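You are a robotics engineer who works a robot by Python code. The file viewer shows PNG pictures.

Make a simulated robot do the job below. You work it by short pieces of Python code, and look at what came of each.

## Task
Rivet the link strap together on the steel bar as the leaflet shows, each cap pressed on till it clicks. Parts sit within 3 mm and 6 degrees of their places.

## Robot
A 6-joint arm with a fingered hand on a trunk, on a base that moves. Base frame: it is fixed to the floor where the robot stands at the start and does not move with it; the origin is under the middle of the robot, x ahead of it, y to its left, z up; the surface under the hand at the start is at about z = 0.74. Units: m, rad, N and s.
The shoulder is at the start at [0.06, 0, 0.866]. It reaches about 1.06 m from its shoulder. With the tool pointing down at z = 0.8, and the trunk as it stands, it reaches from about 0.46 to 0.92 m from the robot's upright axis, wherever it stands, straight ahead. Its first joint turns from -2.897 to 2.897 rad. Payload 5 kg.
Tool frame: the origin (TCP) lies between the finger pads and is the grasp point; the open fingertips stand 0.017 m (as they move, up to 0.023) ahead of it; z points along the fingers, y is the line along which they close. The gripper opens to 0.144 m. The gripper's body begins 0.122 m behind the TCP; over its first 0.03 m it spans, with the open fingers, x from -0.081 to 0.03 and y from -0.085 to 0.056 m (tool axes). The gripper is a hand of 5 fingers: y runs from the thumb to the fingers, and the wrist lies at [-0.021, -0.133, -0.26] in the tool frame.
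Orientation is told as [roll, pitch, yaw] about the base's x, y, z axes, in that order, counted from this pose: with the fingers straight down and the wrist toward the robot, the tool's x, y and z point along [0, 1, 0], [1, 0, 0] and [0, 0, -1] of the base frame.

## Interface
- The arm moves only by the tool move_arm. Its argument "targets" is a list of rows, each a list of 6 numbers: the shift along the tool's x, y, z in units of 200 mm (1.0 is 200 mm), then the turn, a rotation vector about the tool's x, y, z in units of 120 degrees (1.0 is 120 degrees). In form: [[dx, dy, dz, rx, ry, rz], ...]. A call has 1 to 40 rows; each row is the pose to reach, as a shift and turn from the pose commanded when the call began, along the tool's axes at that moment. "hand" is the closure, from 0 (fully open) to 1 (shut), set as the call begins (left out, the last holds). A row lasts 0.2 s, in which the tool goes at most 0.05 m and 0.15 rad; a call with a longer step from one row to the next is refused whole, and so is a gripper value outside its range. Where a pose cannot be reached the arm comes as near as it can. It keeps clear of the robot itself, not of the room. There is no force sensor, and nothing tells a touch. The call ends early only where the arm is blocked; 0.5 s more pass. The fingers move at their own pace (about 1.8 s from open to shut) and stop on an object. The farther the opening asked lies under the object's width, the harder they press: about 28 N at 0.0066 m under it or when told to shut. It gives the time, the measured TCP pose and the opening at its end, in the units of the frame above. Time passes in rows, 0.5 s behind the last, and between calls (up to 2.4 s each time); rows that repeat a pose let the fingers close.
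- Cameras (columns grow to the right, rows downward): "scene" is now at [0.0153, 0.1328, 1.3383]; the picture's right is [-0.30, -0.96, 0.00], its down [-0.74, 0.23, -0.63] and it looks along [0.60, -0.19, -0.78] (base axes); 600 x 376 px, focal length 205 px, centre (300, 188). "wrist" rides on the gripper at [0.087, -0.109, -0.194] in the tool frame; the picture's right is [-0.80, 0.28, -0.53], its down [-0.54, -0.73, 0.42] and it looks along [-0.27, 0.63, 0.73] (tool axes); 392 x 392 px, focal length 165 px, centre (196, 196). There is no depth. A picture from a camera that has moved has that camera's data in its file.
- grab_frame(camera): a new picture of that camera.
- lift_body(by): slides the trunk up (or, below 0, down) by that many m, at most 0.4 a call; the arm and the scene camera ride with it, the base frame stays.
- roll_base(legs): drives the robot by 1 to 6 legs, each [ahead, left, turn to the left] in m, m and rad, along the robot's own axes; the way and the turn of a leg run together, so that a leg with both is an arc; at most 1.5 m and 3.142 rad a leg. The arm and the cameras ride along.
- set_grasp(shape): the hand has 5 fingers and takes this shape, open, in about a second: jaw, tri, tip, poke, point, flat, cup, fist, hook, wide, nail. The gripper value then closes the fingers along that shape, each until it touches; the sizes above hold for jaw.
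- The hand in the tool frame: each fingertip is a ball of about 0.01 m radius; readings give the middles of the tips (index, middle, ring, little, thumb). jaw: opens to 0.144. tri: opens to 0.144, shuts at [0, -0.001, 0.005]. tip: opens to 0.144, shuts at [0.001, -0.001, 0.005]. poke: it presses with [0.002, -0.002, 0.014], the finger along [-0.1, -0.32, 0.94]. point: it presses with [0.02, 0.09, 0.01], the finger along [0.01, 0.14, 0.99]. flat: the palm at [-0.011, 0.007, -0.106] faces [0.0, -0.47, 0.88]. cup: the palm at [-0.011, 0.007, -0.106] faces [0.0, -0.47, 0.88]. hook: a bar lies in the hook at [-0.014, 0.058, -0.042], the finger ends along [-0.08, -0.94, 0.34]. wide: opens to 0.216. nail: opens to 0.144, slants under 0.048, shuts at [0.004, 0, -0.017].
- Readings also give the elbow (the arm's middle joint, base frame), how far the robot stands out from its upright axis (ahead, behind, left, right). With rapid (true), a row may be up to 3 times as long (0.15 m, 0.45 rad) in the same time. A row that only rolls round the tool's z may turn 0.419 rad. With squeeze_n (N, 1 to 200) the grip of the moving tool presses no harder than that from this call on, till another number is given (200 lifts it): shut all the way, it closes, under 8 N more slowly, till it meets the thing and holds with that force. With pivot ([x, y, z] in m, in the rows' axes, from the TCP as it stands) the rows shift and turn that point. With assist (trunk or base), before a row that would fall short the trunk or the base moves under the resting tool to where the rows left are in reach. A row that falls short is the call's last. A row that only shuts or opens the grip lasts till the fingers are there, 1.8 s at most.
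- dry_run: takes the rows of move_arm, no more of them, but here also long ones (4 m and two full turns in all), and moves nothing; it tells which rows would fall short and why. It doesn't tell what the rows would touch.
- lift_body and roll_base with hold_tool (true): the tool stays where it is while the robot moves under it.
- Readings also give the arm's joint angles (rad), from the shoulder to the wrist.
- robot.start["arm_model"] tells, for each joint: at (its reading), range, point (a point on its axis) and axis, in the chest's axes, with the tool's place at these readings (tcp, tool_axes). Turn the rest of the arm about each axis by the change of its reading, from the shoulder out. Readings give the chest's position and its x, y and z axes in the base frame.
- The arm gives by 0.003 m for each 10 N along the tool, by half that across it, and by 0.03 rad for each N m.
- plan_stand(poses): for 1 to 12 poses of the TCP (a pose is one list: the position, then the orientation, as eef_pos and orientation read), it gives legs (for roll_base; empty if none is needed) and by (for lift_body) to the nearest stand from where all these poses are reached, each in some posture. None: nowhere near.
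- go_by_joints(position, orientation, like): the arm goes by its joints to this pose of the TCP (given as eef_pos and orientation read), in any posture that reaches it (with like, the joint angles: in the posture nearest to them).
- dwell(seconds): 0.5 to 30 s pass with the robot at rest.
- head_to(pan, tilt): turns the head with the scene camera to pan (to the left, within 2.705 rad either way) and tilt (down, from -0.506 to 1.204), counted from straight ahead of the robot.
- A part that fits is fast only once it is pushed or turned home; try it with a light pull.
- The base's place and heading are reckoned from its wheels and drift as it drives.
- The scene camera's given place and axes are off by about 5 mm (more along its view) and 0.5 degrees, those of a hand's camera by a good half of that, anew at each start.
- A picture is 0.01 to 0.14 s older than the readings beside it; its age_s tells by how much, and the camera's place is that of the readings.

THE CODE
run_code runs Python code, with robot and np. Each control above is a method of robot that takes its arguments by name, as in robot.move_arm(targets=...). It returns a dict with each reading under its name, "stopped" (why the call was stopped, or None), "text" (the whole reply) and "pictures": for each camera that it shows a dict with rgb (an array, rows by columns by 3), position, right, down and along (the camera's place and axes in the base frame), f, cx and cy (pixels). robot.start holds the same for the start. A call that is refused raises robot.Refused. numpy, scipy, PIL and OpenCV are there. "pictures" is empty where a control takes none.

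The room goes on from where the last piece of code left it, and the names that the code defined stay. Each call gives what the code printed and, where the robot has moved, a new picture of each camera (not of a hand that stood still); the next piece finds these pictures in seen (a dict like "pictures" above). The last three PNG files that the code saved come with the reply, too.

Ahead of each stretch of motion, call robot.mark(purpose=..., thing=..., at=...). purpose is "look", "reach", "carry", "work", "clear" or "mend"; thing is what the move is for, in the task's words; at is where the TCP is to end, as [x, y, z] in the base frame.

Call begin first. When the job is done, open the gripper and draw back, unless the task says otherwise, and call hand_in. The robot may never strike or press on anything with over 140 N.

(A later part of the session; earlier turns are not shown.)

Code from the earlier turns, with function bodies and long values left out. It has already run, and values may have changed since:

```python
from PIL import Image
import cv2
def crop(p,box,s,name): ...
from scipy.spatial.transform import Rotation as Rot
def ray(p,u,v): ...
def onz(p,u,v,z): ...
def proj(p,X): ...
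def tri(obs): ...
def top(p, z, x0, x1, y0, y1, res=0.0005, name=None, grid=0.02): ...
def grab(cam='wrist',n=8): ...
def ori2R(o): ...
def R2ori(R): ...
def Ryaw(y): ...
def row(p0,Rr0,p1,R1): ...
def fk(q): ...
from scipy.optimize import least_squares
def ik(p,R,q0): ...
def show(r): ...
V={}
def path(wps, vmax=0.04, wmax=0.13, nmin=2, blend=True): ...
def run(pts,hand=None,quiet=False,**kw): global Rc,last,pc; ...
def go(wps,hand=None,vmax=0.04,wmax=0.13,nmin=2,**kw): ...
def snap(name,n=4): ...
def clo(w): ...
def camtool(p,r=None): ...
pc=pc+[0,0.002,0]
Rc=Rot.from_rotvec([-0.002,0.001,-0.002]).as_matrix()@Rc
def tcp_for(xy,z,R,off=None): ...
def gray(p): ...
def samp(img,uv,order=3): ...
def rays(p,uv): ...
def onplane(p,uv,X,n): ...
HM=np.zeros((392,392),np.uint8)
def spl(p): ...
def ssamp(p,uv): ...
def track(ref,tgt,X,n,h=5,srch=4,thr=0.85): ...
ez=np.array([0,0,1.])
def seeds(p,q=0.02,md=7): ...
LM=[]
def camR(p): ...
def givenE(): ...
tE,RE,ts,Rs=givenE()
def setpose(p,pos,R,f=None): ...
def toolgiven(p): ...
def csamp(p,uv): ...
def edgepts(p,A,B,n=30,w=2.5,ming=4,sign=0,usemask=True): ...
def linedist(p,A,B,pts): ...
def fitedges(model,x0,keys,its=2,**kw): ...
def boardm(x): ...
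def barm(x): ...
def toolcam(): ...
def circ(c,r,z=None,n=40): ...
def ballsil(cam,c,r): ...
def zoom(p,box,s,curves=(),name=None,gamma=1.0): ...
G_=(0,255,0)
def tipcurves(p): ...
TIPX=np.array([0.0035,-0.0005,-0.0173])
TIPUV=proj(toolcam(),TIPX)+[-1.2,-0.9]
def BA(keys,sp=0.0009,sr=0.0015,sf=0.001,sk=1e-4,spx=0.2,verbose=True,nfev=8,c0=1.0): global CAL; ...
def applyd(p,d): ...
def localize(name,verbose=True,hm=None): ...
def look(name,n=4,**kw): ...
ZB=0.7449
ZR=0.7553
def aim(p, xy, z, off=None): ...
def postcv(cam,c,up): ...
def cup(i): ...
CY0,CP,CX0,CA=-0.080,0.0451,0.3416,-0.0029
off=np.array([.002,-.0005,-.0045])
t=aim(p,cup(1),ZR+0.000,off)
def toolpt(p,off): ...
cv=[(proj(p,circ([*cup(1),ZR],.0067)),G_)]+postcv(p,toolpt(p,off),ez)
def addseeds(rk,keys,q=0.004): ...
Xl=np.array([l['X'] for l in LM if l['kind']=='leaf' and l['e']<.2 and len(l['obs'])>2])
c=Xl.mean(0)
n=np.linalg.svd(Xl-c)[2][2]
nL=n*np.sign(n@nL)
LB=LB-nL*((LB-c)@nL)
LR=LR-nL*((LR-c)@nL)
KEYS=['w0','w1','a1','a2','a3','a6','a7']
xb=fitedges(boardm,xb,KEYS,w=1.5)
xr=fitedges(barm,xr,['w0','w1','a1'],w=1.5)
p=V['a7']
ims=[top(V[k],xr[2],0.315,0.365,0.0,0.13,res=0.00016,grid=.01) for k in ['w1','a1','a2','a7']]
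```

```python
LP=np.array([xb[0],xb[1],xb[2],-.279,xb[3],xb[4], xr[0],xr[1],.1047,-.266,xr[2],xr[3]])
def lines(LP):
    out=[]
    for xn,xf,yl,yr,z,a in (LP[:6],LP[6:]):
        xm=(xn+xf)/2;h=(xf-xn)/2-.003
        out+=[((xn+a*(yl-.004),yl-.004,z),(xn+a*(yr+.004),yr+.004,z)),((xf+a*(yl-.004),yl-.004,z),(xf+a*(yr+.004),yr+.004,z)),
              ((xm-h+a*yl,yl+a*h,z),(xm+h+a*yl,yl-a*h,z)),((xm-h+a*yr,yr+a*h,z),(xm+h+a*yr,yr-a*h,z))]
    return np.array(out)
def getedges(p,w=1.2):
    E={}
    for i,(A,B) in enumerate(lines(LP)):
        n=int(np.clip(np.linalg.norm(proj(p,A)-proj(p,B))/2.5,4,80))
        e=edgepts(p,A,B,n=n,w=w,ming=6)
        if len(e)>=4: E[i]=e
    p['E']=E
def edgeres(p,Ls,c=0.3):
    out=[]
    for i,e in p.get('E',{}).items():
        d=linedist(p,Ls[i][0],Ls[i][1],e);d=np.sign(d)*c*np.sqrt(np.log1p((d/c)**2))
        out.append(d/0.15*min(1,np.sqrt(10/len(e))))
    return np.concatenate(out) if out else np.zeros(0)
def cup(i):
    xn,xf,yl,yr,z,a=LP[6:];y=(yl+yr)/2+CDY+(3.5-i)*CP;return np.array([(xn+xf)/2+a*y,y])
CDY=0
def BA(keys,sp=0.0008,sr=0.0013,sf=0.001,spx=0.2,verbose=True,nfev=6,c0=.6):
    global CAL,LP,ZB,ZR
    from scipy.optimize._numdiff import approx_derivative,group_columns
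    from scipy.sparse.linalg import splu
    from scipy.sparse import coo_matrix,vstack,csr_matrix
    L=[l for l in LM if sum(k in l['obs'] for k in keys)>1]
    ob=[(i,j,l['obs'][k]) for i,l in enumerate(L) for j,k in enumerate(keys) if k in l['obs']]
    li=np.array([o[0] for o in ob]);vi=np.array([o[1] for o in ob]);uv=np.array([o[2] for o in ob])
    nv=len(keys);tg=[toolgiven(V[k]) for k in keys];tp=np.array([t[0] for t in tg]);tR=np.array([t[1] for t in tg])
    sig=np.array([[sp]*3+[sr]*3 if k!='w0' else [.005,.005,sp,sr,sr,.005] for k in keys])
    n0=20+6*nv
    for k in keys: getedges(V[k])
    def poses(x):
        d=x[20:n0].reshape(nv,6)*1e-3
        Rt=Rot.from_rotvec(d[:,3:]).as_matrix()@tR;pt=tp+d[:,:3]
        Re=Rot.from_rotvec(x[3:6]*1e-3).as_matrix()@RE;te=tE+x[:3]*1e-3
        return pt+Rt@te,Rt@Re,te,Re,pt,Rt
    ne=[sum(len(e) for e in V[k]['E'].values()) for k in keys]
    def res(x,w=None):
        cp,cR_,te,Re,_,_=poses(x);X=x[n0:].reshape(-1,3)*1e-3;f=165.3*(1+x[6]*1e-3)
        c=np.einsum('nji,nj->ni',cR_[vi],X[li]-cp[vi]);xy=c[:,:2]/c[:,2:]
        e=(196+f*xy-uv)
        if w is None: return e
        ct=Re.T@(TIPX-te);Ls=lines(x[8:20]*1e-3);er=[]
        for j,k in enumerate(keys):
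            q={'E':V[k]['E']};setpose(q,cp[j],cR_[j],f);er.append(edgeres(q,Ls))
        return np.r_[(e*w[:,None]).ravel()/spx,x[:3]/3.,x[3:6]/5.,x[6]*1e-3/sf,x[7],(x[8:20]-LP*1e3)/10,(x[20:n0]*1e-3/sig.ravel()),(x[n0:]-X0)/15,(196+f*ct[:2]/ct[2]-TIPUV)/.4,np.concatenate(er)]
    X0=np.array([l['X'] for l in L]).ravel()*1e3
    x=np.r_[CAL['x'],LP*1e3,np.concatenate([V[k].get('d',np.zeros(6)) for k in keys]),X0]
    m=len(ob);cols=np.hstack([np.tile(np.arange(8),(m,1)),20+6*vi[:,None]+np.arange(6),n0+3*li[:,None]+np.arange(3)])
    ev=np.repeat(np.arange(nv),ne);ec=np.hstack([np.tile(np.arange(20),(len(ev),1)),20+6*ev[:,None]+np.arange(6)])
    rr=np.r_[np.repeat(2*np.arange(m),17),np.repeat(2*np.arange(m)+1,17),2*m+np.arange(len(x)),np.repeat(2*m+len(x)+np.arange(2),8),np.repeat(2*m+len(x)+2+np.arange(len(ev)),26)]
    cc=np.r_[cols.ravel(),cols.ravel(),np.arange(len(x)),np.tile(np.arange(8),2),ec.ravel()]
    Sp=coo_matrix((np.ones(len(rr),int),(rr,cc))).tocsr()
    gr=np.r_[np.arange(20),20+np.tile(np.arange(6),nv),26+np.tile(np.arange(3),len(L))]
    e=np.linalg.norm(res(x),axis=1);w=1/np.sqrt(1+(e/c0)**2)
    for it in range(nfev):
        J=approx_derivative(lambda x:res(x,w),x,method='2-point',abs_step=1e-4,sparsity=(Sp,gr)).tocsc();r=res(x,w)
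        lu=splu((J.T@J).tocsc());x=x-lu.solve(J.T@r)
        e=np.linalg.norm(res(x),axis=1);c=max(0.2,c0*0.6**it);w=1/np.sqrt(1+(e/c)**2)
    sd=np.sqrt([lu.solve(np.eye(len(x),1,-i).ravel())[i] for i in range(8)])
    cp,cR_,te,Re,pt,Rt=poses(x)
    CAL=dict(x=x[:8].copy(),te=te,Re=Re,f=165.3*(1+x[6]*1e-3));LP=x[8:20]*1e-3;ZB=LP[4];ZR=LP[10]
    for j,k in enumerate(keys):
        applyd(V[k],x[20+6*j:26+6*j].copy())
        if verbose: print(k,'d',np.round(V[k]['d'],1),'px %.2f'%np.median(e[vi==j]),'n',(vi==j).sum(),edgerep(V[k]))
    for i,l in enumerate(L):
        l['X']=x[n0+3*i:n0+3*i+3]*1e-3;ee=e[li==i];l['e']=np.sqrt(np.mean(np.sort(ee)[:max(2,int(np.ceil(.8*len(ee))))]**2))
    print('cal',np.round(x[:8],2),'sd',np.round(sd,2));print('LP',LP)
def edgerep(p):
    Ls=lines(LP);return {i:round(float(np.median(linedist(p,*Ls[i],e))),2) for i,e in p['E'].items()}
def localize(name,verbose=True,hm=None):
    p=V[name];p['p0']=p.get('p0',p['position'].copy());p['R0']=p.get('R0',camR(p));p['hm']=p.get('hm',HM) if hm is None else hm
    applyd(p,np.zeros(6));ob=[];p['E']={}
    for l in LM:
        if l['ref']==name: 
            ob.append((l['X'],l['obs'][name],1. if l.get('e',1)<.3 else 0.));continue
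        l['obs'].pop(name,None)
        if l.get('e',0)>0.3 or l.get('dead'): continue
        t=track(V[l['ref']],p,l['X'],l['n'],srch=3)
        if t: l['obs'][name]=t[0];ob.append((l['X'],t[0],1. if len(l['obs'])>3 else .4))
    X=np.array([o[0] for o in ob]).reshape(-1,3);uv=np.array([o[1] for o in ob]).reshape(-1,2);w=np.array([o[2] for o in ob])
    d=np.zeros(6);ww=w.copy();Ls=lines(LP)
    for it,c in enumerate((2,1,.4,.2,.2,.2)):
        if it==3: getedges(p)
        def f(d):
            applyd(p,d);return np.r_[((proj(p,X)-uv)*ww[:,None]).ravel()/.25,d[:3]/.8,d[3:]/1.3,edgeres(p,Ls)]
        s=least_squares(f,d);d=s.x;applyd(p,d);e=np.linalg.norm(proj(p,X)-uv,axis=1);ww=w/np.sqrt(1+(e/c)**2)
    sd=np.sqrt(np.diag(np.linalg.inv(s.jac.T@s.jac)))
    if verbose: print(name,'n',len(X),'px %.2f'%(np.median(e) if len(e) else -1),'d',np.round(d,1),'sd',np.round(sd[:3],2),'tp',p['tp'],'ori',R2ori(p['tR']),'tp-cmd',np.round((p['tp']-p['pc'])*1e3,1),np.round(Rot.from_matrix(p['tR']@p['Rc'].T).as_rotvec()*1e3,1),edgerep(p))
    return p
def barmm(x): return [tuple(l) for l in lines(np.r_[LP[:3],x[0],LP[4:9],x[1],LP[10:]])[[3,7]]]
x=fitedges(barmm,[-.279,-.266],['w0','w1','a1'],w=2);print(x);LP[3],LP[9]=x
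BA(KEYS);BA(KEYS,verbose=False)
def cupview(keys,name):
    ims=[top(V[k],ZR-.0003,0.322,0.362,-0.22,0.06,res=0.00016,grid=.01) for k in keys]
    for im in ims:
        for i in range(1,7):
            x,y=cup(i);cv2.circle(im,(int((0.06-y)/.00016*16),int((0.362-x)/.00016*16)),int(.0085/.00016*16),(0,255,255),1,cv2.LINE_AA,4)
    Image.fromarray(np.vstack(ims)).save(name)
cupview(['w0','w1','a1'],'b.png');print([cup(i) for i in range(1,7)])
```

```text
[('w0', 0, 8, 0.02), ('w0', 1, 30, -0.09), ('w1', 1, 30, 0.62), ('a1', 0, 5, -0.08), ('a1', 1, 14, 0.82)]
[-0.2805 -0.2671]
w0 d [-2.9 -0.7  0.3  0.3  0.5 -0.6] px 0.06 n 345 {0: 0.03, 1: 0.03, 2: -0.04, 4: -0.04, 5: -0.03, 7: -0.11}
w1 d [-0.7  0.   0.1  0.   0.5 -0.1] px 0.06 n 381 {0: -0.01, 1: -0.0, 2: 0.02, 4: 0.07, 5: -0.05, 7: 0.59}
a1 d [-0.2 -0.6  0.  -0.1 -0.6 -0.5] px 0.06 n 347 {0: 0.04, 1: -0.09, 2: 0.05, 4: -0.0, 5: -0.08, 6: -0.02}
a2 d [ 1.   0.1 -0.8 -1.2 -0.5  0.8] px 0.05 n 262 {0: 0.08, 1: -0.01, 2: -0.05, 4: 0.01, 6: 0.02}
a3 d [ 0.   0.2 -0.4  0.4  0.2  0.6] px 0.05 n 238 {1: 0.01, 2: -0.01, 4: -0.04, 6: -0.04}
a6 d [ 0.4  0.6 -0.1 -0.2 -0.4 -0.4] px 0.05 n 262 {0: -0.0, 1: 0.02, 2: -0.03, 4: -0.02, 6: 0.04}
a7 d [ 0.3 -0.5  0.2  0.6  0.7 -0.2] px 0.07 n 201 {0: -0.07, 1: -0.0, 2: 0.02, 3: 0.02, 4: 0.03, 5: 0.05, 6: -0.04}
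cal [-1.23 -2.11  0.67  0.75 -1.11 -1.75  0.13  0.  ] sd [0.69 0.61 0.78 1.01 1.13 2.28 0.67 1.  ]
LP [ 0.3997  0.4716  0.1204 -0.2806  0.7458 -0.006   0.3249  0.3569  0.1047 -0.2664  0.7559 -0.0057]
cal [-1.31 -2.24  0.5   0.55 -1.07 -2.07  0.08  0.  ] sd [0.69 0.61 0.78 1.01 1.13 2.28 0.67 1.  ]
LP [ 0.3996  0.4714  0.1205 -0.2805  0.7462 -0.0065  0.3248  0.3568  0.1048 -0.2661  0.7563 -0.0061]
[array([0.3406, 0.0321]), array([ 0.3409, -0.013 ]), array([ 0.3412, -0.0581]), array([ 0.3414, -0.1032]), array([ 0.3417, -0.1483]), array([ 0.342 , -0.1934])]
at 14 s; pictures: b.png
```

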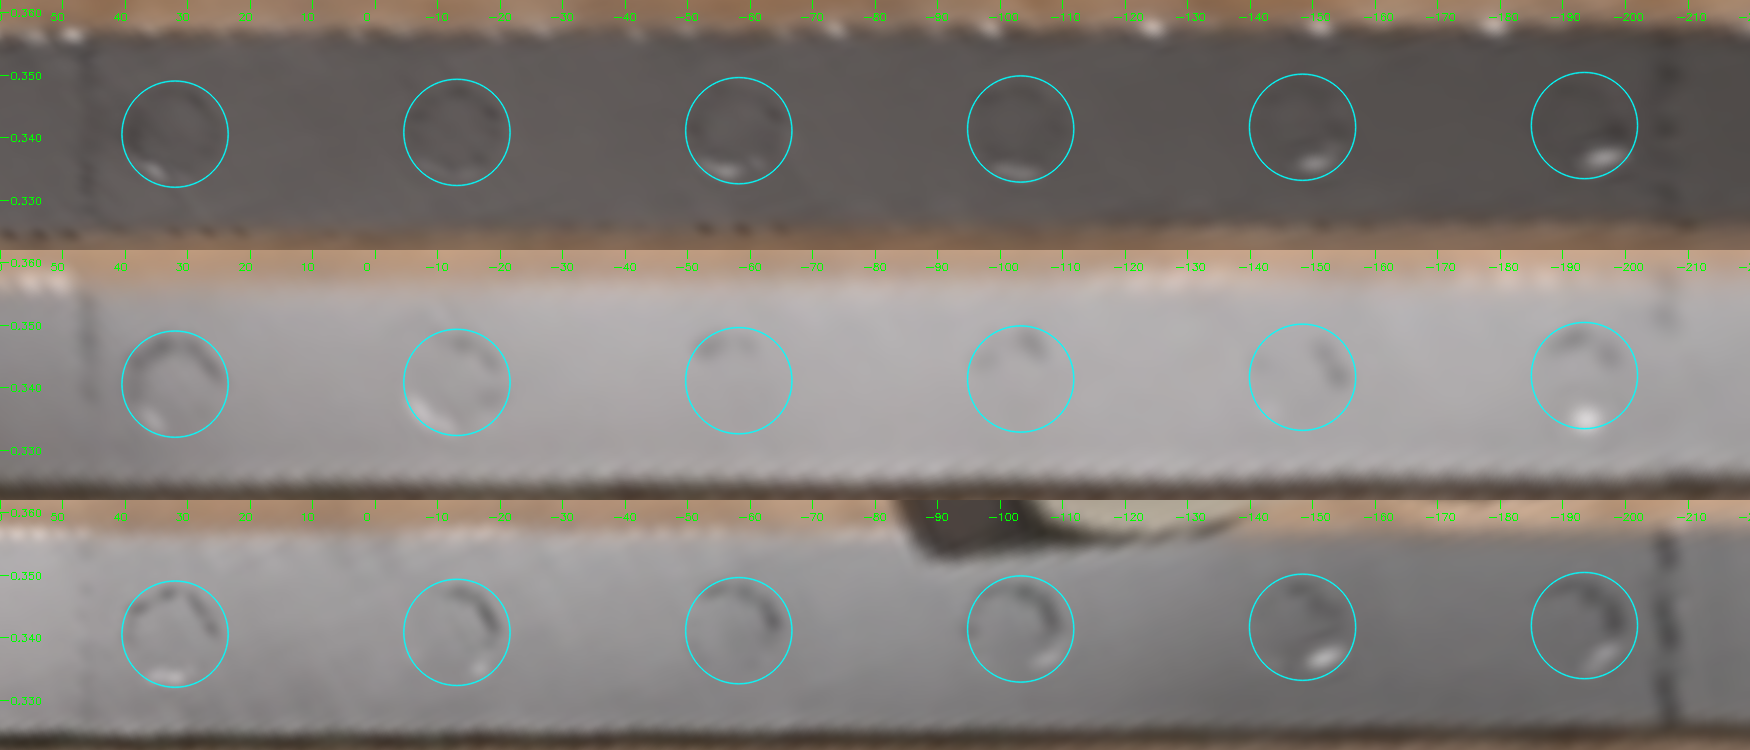

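```python
CP=0.0450
def cup(i):
    xn,xf,yl,yr,z,a=LP[6:];y=yl-0.185+(3.5-i)*CP;return np.array([(xn+xf)/2+a*y,y])
def toolpix(u,v,z): return onz(toolcam(),u,v,z)
for k in('a4','a5'):
    q=localize(k);print('contact level',q['tp'][2]-ZB)
ZN=V['a5']['tp'][2]-ZB
off=toolpix(193.75,227.6,ZN);print('off',off,'ZN',ZN)
p=V['a7'];print('held',toolpt(p,off),cup(1),ZR)
t=aim(p,cup(1),ZR+ZN+.0012,off);print(t-pc)
go([(t,Rc)],vmax=0.003)
p=look('a8');print('held',toolpt(p,off),cup(1),ZR)
cv=[(proj(p,circ([*cup(1),ZR],.0067)),G_)]+postcv(p,toolpt(p,off),ez)
Image.fromarray(np.hstack([zoom(p,(175,205,215,245),20,[],gamma=.6),zoom(p,(175,205,215,245),20,cv,gamma=.6)])).save('a.png')
```

```text
a4 n 215 px 0.11 d [-0.1  0.5 -0.4 -0.6  1.6  0.6] sd [0.05 0.06 0.12] tp [0.4072 0.0549 0.7407] ori [ 0.0048  0.0022 -1.0437] tp-cmd [-0.4 -0.9  2.3] [ 4.3 -3.1  3.5] {1: 0.01, 2: -0.02, 6: -0.03}
contact level -0.0054761948585788645
a5 n 221 px 0.10 d [-0.2  0.7 -0.3 -1.   0.7  0.2] sd [0.04 0.05 0.09] tp [0.4079 0.0549 0.741 ] ori [ 0.0062  0.0012 -1.0431] tp-cmd [ 0.3 -1.   2.5] [ 4.1 -4.8  4.1] {1: 0.01, 2: -0.02, 4: -0.05, 6: 0.04}
contact level -0.005258003018992596
off [ 0.0041 -0.0008 -0.0053] ZN -0.005258003018992596
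held [0.3415 0.0324 0.7612] [0.3406 0.0323] 0.7562764818156493
[-0.0009 -0.0001 -0.0037]
t 14.3 stop None cmd [0.3391 0.0318 0.7514] err mm [-1.4 -2.3  0.8] ori err [0.0045 0.0003 0.0042] w 0.0036 tips [0.0048, 0.0121, -0.016] [0.0036, -0.0132, -0.0174]
a8 n 166 px 0.12 d [ 1.6 -0.1  0.5 -0.6  0.3  0.2] sd [0.04 0.06 0.16] tp [0.3374 0.0292 0.7515] ori [ 0.0003  0.004  -1.0437] tp-cmd [-1.7 -2.6  0.1] [3.6 1.7 3.5] {0: -0.06, 1: 0.02, 2: -0.0, 3: -0.02, 4: -0.22, 5: 0.15, 6: -0.01}
held [0.3405 0.0319 0.7568] [0.3406 0.0323] 0.7562764818156493
at 14 s; pictures: scene, wrist, a.png
```

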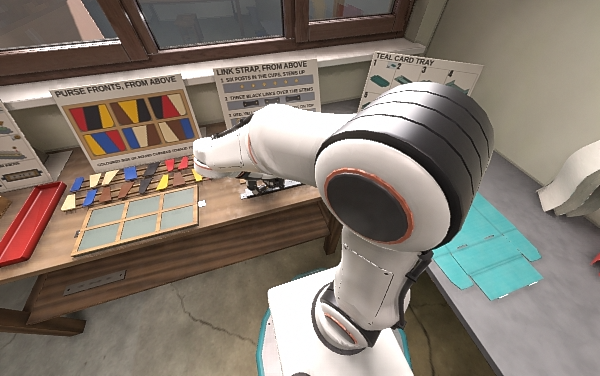

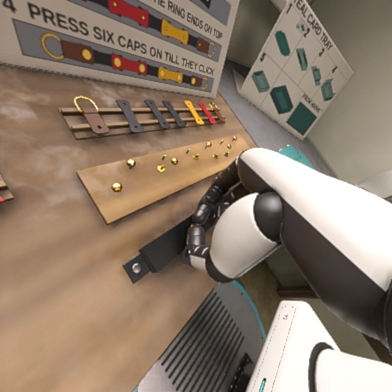

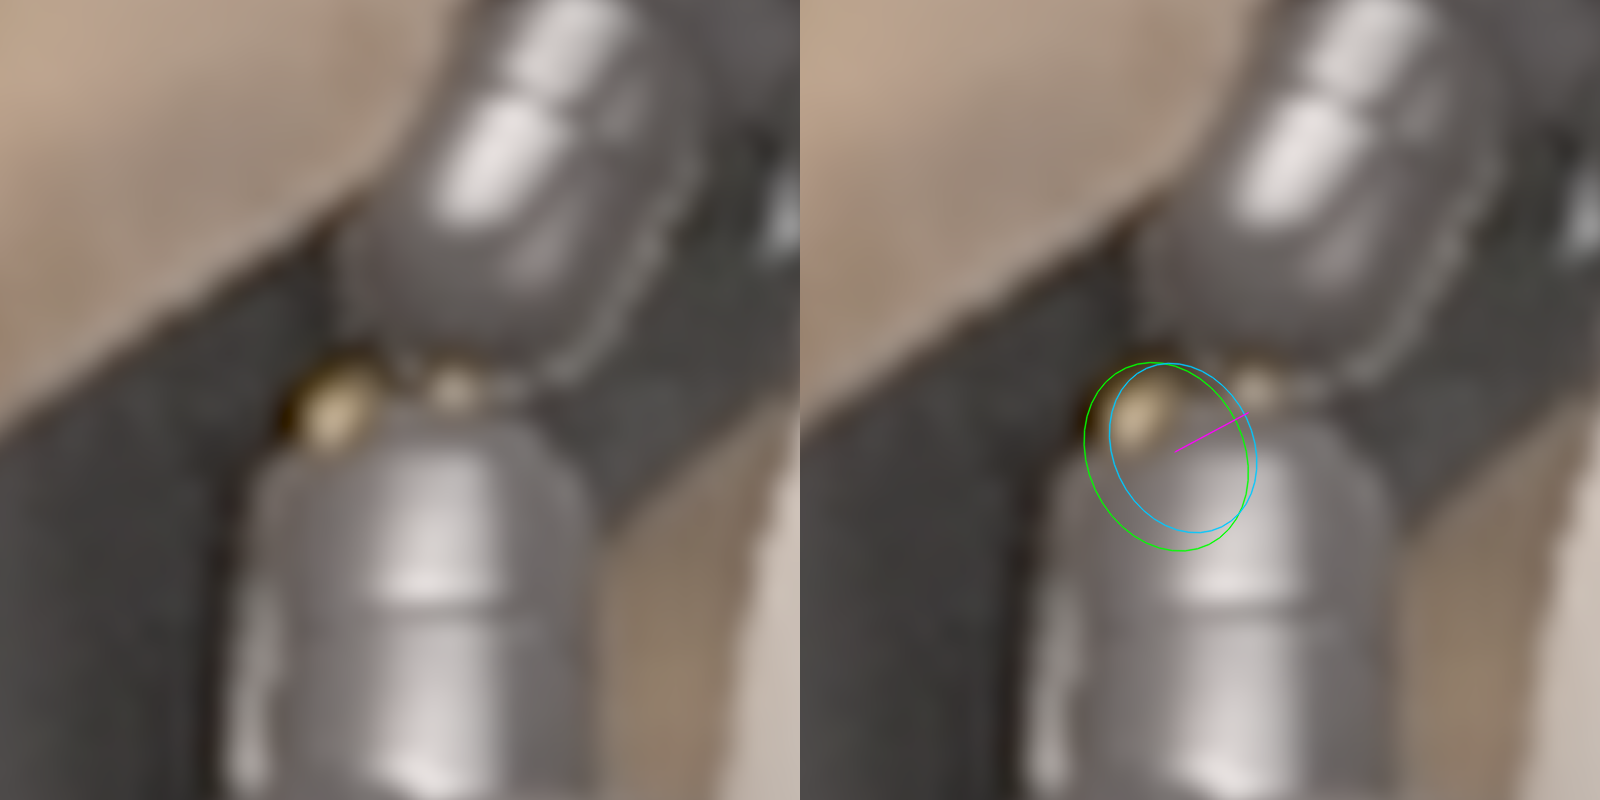

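```python
robot.mark(purpose='clear',thing='first post',at=[float(v) for v in pc+[0,0,.025]])
run([(pc,Rc)],hand=clo(0.021))
p=look('a9')
cv=[(proj(p,circ([*cup(1),ZR],.0067)),G_)]+postcv(p,np.r_[cup(1),ZR-.001],ez)
Image.fromarray(np.hstack([zoom(p,(175,205,215,245),20,[],gamma=.6),zoom(p,(175,205,215,245),20,cv,gamma=.6)])).save('a.png')
ims=[top(V[k],ZB+.001,0.395,0.48,-0.25,0.11,res=0.0002,grid=.01) for k in ['w1','a7','a9']]
Image.fromarray(np.vstack(ims)).save('b.png')
```

```text
t 16.0 stop None cmd [0.3391 0.0318 0.7514] err mm [-1.3 -2.1  1. ] ori err [0.0045 0.0003 0.0042] w 0.0209 tips [0.0035, 0.0214, -0.0165] [0.0037, -0.0216, -0.017]
a9 n 167 px 0.11 d [ 1.7 -0.1  0.6 -0.6 -0.   0.2] sd [0.04 0.06 0.16] tp [0.3376 0.0293 0.7518] ori [ 0.0009  0.004  -1.0432] tp-cmd [-1.5 -2.4  0.4] [3.9 1.2 3.9] {0: -0.09, 1: 0.0, 2: 0.01, 3: -0.01, 4: -0.07, 5: 0.2, 6: -0.01}
at 16 s; pictures: scene, wrist, a.png, b.png
```

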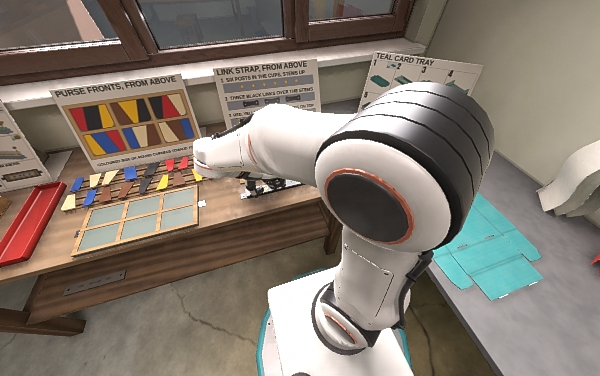

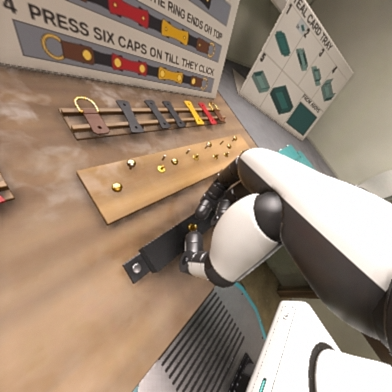

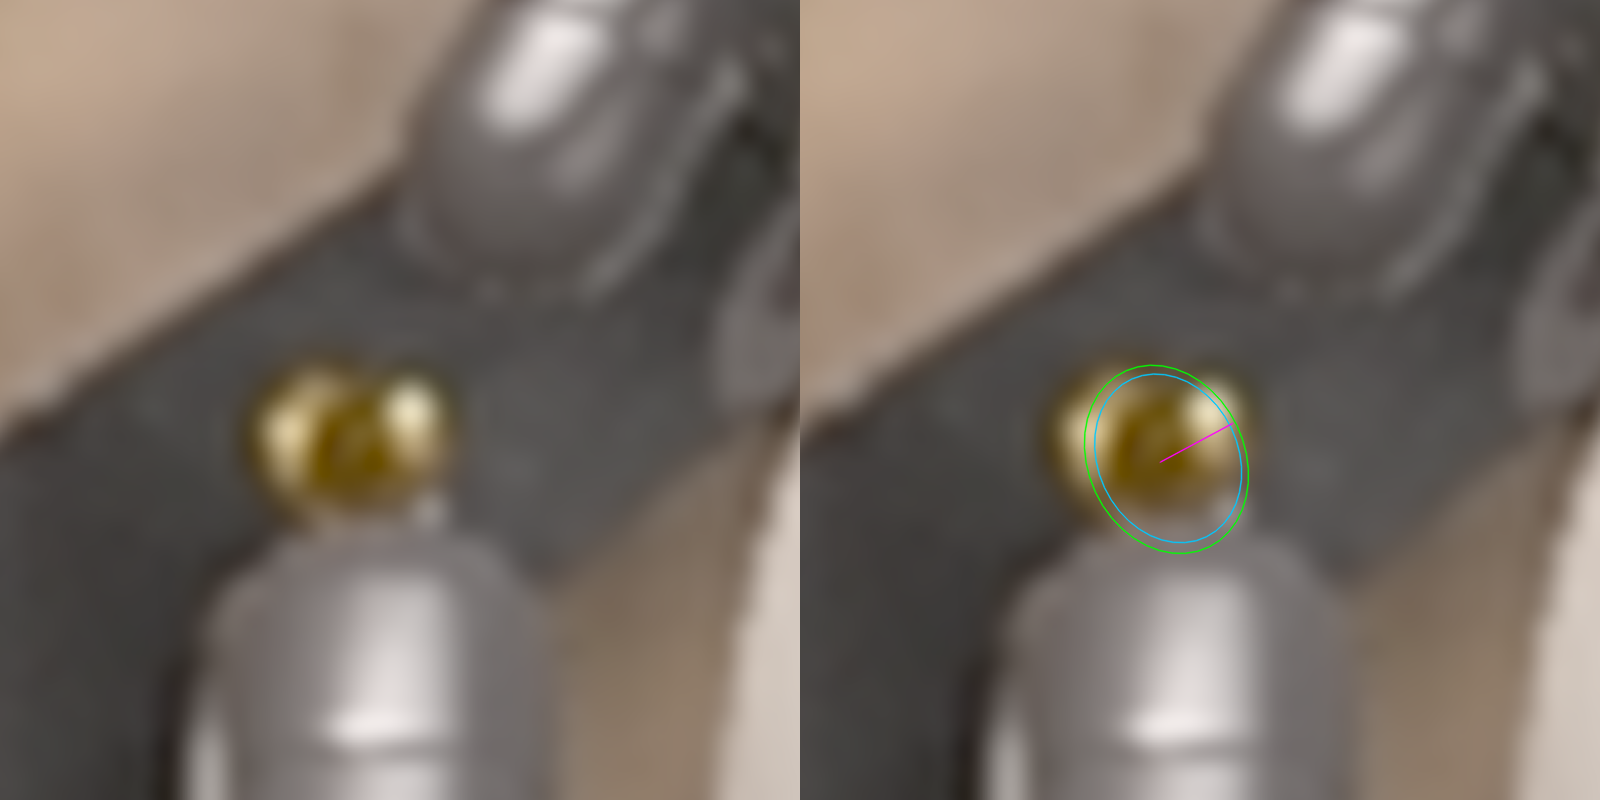

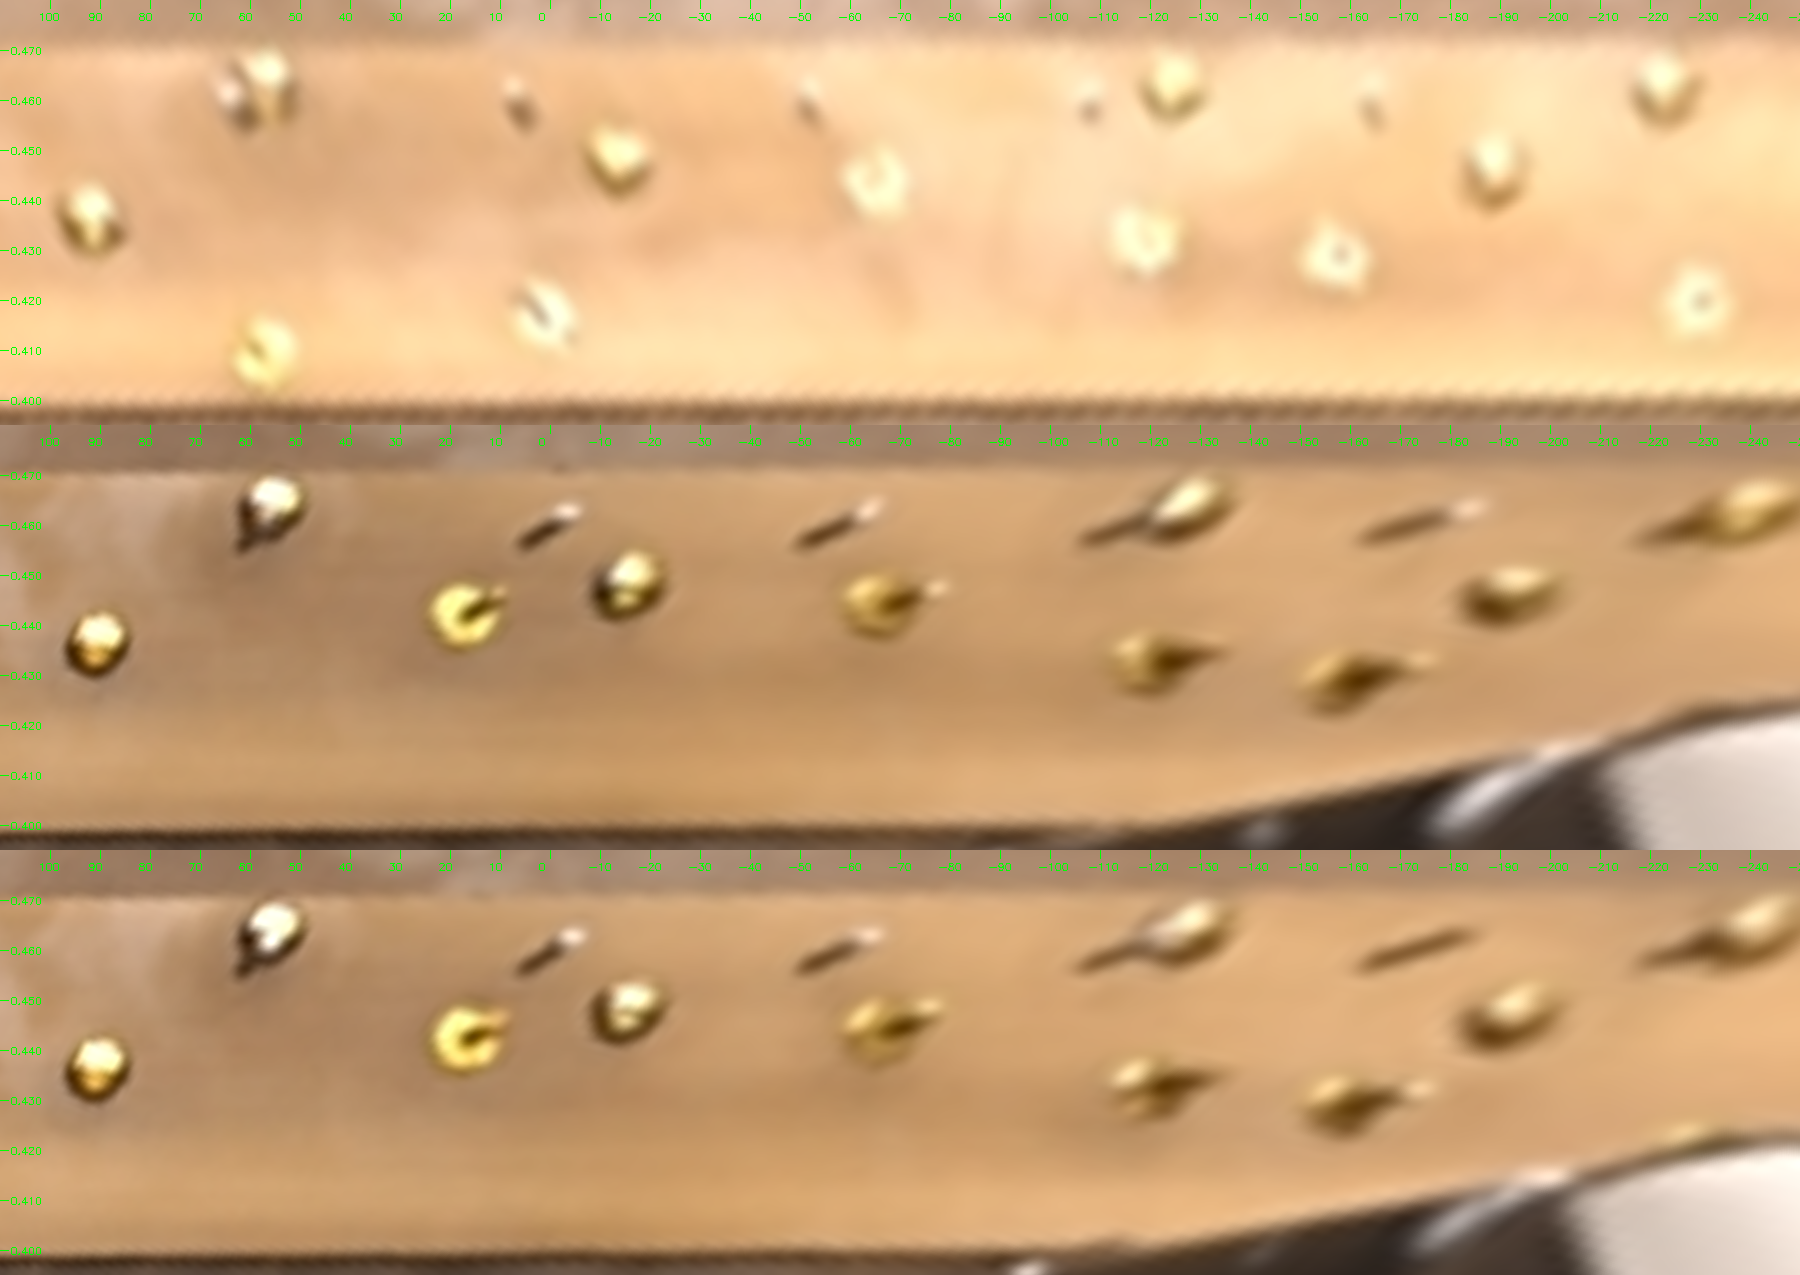

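```python
robot.mark(purpose='reach',thing='second post',at=[0.442,0.014,0.742])
R2=Ryaw(np.deg2rad(15))
def cmd_for(xy,z,R,off=None): return tcp_for(xy,z,R,off)
t=cmd_for([.4422,.017],ZB+0.010,R2)
go([(pc+[0,0,.02],Rc),(t+[-0.015,0,.012],Ryaw(np.deg2rad(5))),(t,R2)],vmax=0.03)
p=look('b1')
zoom(p,(100,170,260,350),7,[],'a.png',gamma=.8)
cvs=[]
for i in (1,2):
    cvs+=[(proj(p,circ([*cup(i),ZR],.0067)),G_)]
c=proj(p,np.r_[cup(1),ZR]).astype(int);b=(c[0]-18,c[1]-18,c[0]+18,c[1]+18)
Image.fromarray(np.hstack([zoom(p,b,22,[],gamma=.7),zoom(p,b,22,cvs+postcv(p,np.r_[cup(1),ZR-.001],ez),gamma=.7)])).save('b.png')
```

```text
t 19.9 stop None cmd [0.4436 0.0137 0.7562] err mm [-0.1  0.2  0.3] ori err [0.0014 0.0025 0.0042] w 0.0209 tips [0.0035, 0.0214, -0.0165] [0.0037, -0.0216, -0.017]
b1 n 207 px 0.13 d [-0.2 -0.1  0.5  2.5 -0.2  0.7] sd [0.06 0.04 0.1 ] tp [0.4441 0.014  0.7558] ori [0.0023 0.0007 0.2668] tp-cmd [ 0.5  0.3 -0.4] [2.1 1.3 5. ] {0: 0.11, 1: 0.0, 2: 0.13, 3: 0.0, 4: 0.39, 5: -0.24, 6: 0.02}
at 20 s; pictures: scene, wrist, a.png, b.png
```

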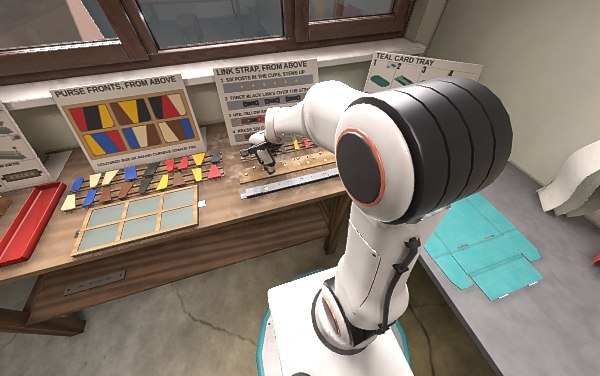

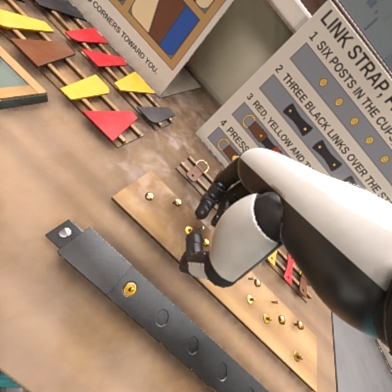

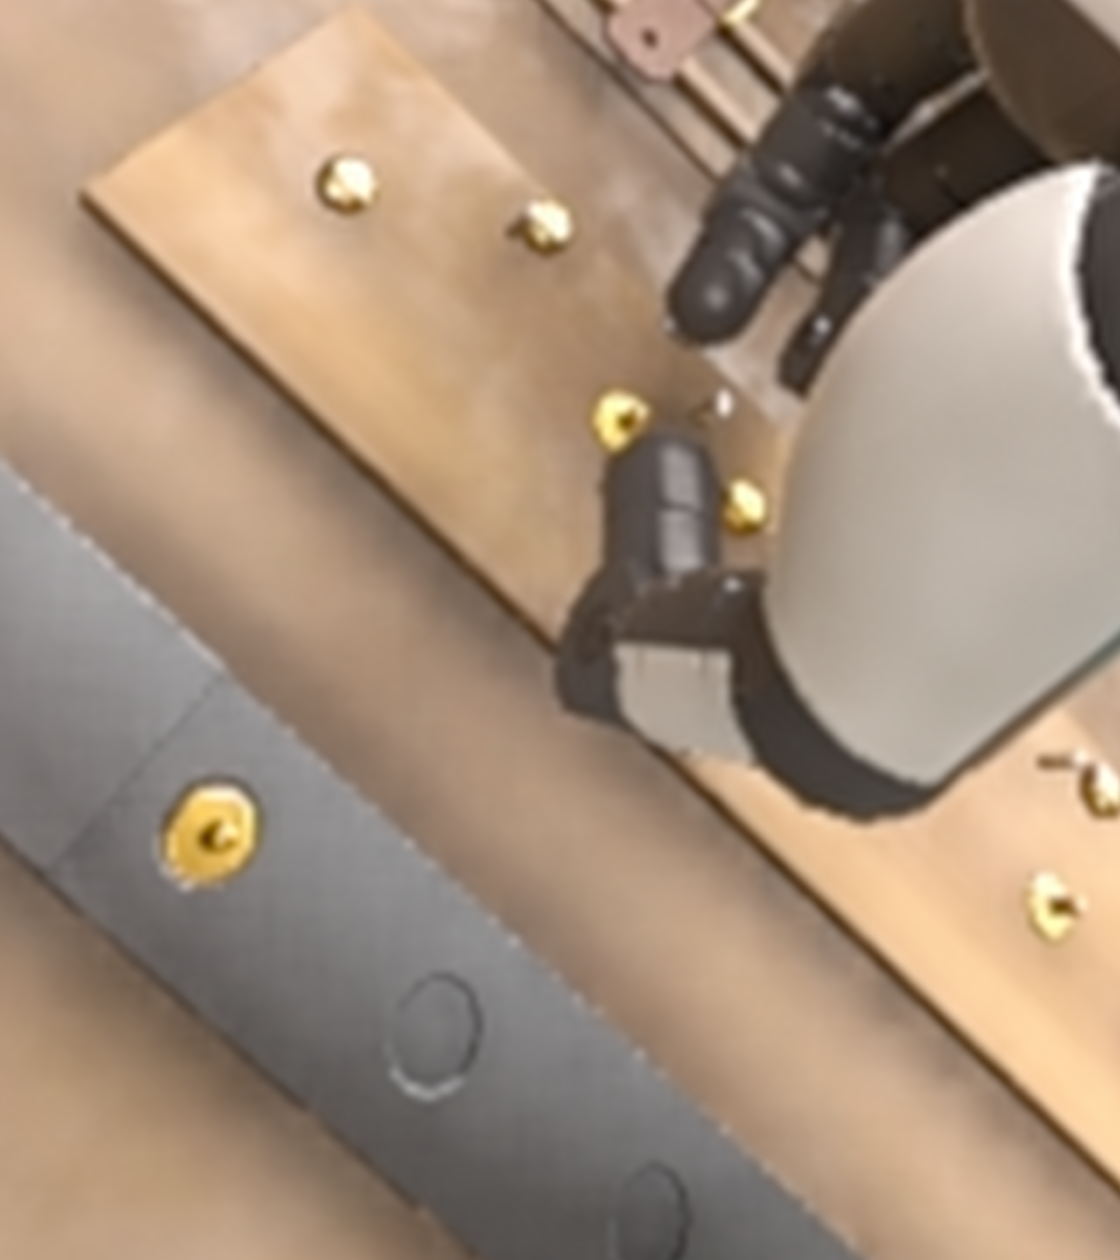

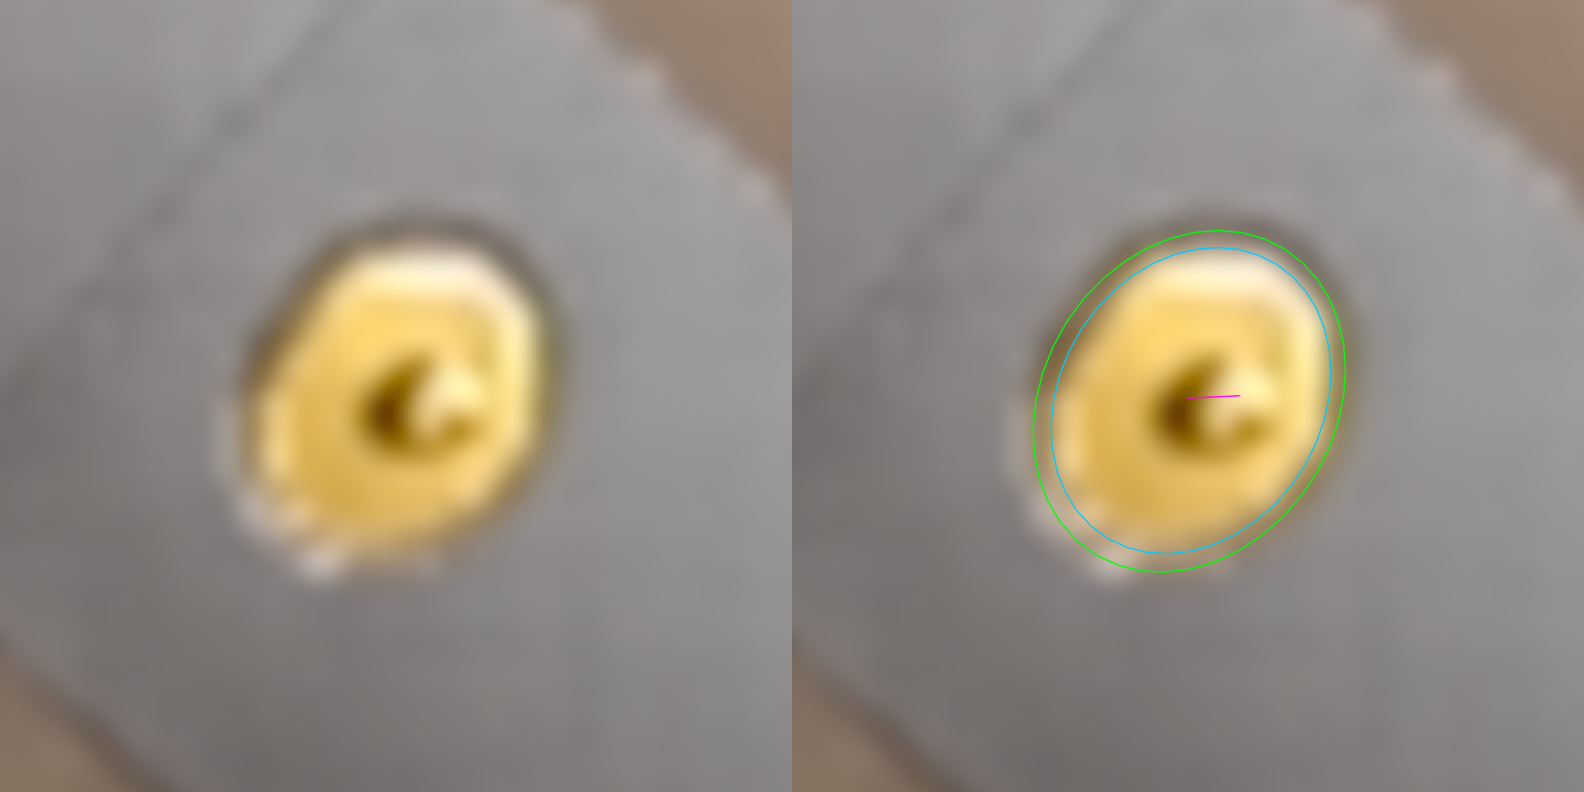

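```python
KEYS=['w0','w1','a1','a2','a6','a7','a9','b1']
addseeds('b1',KEYS)
BA(KEYS);BA(KEYS,verbose=False);BA(KEYS,verbose=False)
cupview(['w0','a1','b1'],'b.png')
p=V['a9']
cv=[(proj(p,circ([*cup(1),ZR],.0067)),G_)]+postcv(p,np.r_[cup(1),ZR-.001],ez)
ims=[zoom(p,(180,212,210,242),14,cv,gamma=.6)]
X=np.array([.4420,.0170,ZB])
for k in ['a2','a7','b1']:
    p=V[k];c=proj(p,X).astype(int);ims.append(zoom(p,(c[0]-10,c[1]-10,c[0]+10,c[1]+10),21,postcv(p,X,ez),gamma=.8))
Image.fromarray(np.hstack(ims)).save('a.png')
```

```text
added 50
w0 d [-3.1 -0.5  0.2 -0.1  0.7 -0.5] px 0.07 n 363 {0: 0.03, 1: 0.06, 2: -0.1, 4: -0.04, 5: -0.04, 7: -0.09}
w1 d [-0.7  0.   0.1  0.1  1.2  0.5] px 0.07 n 422 {0: -0.05, 1: -0.02, 2: -0.03, 4: 0.11, 5: -0.08, 7: 0.69}
a1 d [-0.3 -0.5 -0.  -0.5 -0.1 -0.5] px 0.07 n 384 {0: 0.02, 1: -0.07, 2: 0.06, 4: -0.02, 5: -0.13, 6: 0.04}
a2 d [ 0.5  0.  -1.  -1.3 -0.3  0.8] px 0.05 n 269 {0: 0.06, 1: 0.01, 2: 0.01, 4: -0.08, 6: 0.02}
a6 d [-0.1  0.5 -0.2 -0.2 -0.4 -0.4] px 0.05 n 268 {0: 0.01, 1: 0.01, 2: -0.01, 4: -0.04, 6: 0.05}
a7 d [-0.1 -0.5  0.   0.7  0.6 -0.2] px 0.06 n 215 {0: -0.07, 1: -0.03, 2: -0.01, 3: -0.0, 4: 0.05, 5: -0.01, 6: -0.08}
a9 d [ 1.2 -0.1  0.4 -0.5  0.   0.3] px 0.07 n 177 {0: -0.09, 1: -0.03, 2: -0.01, 3: -0.01, 4: -0.05, 5: 0.18, 6: 0.02}
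b1 d [-0.   0.1  0.1  1.2 -0.4 -0.2] px 0.06 n 257 {0: 0.07, 1: -0.03, 2: 0.07, 3: 0.0, 4: 0.43, 5: -0.28, 6: -0.04}
cal [-0.94 -2.51 -0.03  0.25 -1.18 -1.73  0.08  0.  ] sd [0.58 0.53 0.71 0.79 0.84 2.1  0.61 1.  ]
LP [ 0.3994  0.4712  0.1208 -0.2806  0.7465 -0.0057  0.3245  0.3565  0.1052 -0.2659  0.7567 -0.0054]
cal [-0.92 -2.56 -0.18  0.29 -1.17 -1.72 -0.14  0.  ] sd [0.58 0.53 0.71 0.79 0.84 2.1  0.61 1.  ]
LP [ 0.3992  0.4711  0.1209 -0.2803  0.7468 -0.0056  0.3244  0.3564  0.1053 -0.2657  0.7571 -0.0054]
cal [-0.9  -2.59 -0.33  0.34 -1.22 -1.76 -0.16  0.  ] sd [0.58 0.53 0.71 0.79 0.84 2.1  0.61 1.  ]
LP [ 0.3992  0.471   0.1209 -0.2801  0.747  -0.0057  0.3244  0.3563  0.1054 -0.2656  0.7573 -0.0055]
at 20 s; pictures: b.png, a.png
```

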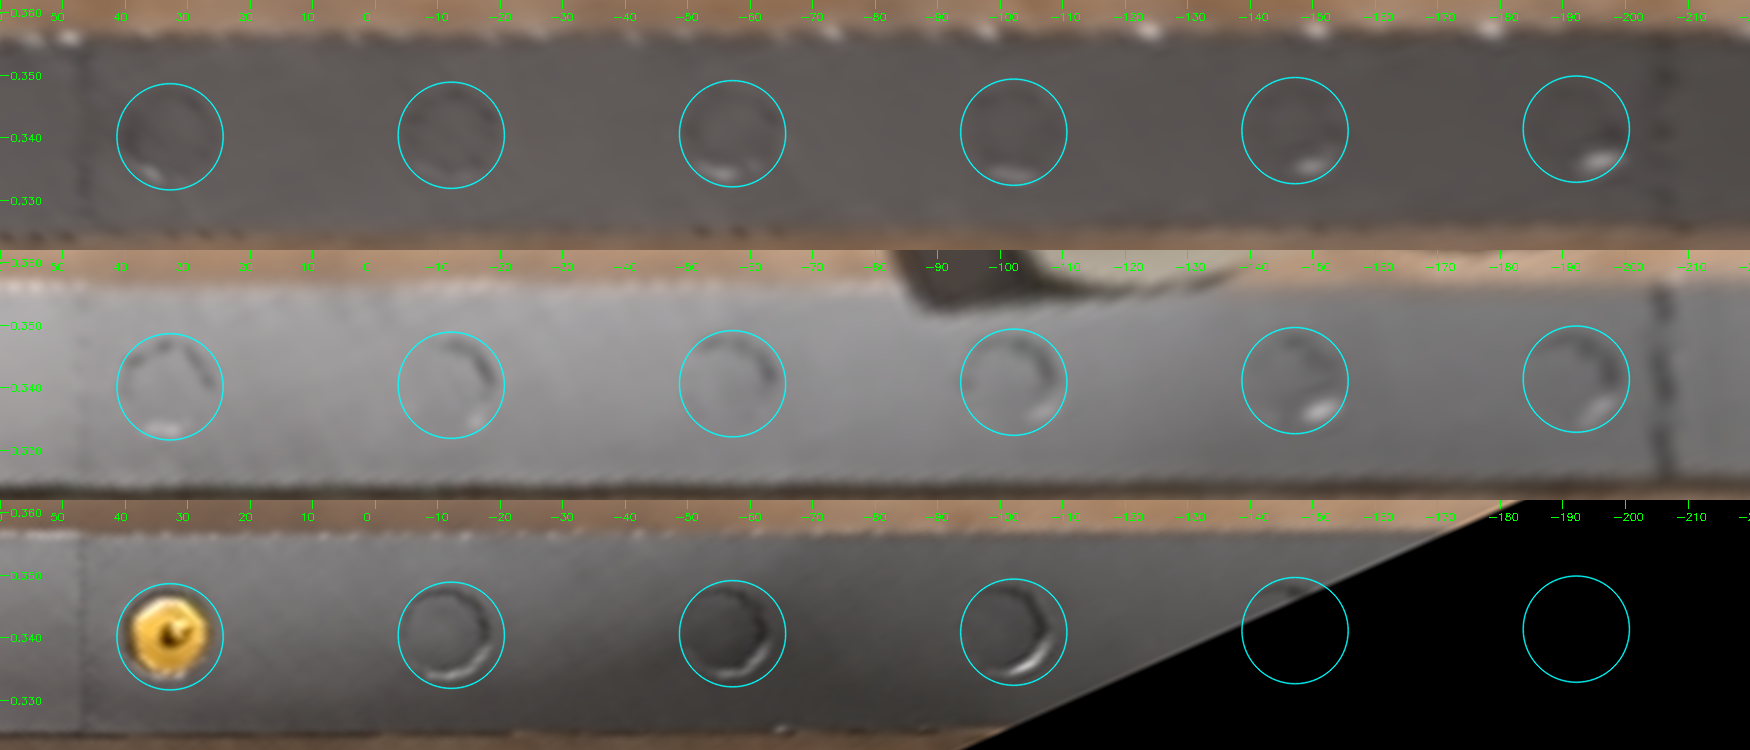

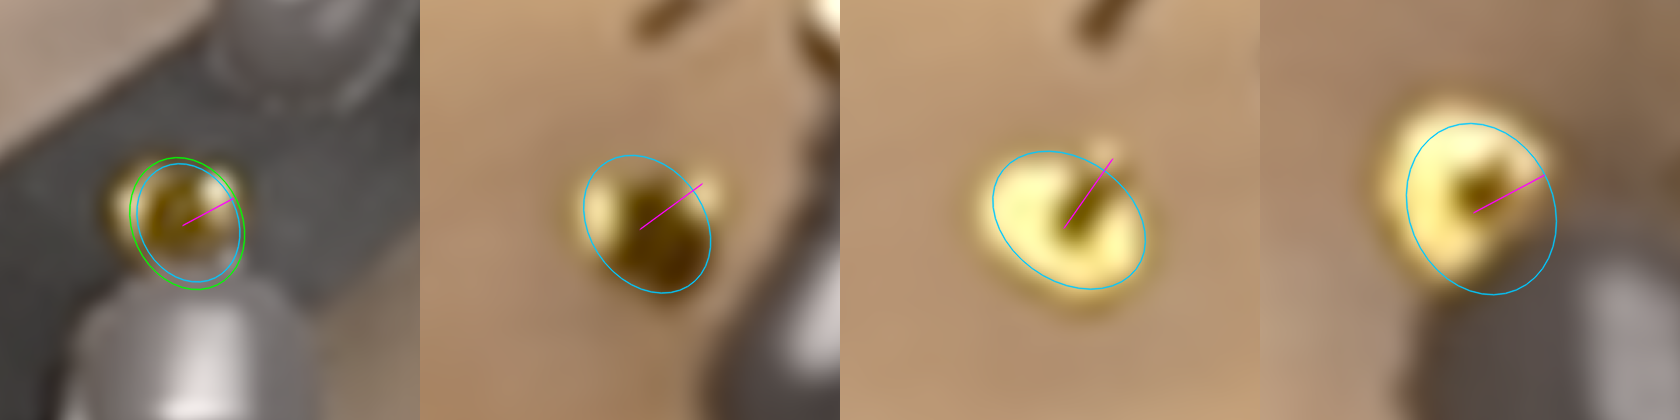

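```python
def px(k,i,x,y):
    c=proj(V[k],X).astype(int);return (V[k],c[0]-10+(x-420*i)/21,c[1]-10+y/21)
print(tri([px('a2',1,645,224),px('a7',2,1063,226),px('b1',3,1468,192)]))
print(tri([px('a2',1,708,190),px('a7',2,1102,150),px('b1',3,1533,162)]))
for k in ['a4','a5','a8']: q=localize(k)
ZN=V['a5']['tp'][2]-ZB;print(ZN,ZB,ZR);off=toolpix(193.75,227.6,ZN);print(off)
```

```text
(array([0.4417, 0.0185, 0.7491]), [array([-0.0491,  0.2871]), array([-0.071 , -0.1976]), array([0.1769, 0.0667])])
(array([0.4415, 0.0186, 0.7582]), [array([-0.1867, -0.0569]), array([0.2951, 0.3409]), array([ 0.1978, -0.2531])])
a4 n 225 px 0.12 d [-0.6  0.5 -0.3 -0.5  2.4  0.5] sd [0.04 0.05 0.09] tp [0.4067 0.055  0.7408] ori [ 0.0042  0.0027 -1.0438] tp-cmd [-1.  -0.9  2.4] [ 4.5 -2.3  3.4] {1: 0.01, 2: -0.02, 4: -0.06, 6: 0.0}
a5 n 226 px 0.10 d [-0.7  0.7 -0.3 -1.   1.2  0.1] sd [0.04 0.05 0.09] tp [0.4074 0.0549 0.7409] ori [ 0.0058  0.0014 -1.0432] tp-cmd [-0.3 -1.   2.5] [ 4.2 -4.3  4. ] {1: 0.06, 2: -0.0, 4: -0.1, 6: 0.01}
a8 n 176 px 0.12 d [ 1.  -0.1  0.4 -0.4  0.5  0.3] sd [0.04 0.06 0.16] tp [0.3369 0.0292 0.7514] ori [ 0.0003  0.0044 -1.0437] tp-cmd [-2.2 -2.6  0. ] [3.9 1.9 3.5] {0: -0.07, 1: 0.02, 2: -0.01, 3: -0.0, 4: -0.23, 5: 0.13, 6: 0.03}
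-0.00607774371640557 0.7470045457660962 0.7573112620754144
[ 0.0044 -0.0011 -0.0061]
at 20 s; pictures: none, as the robot has not moved
```

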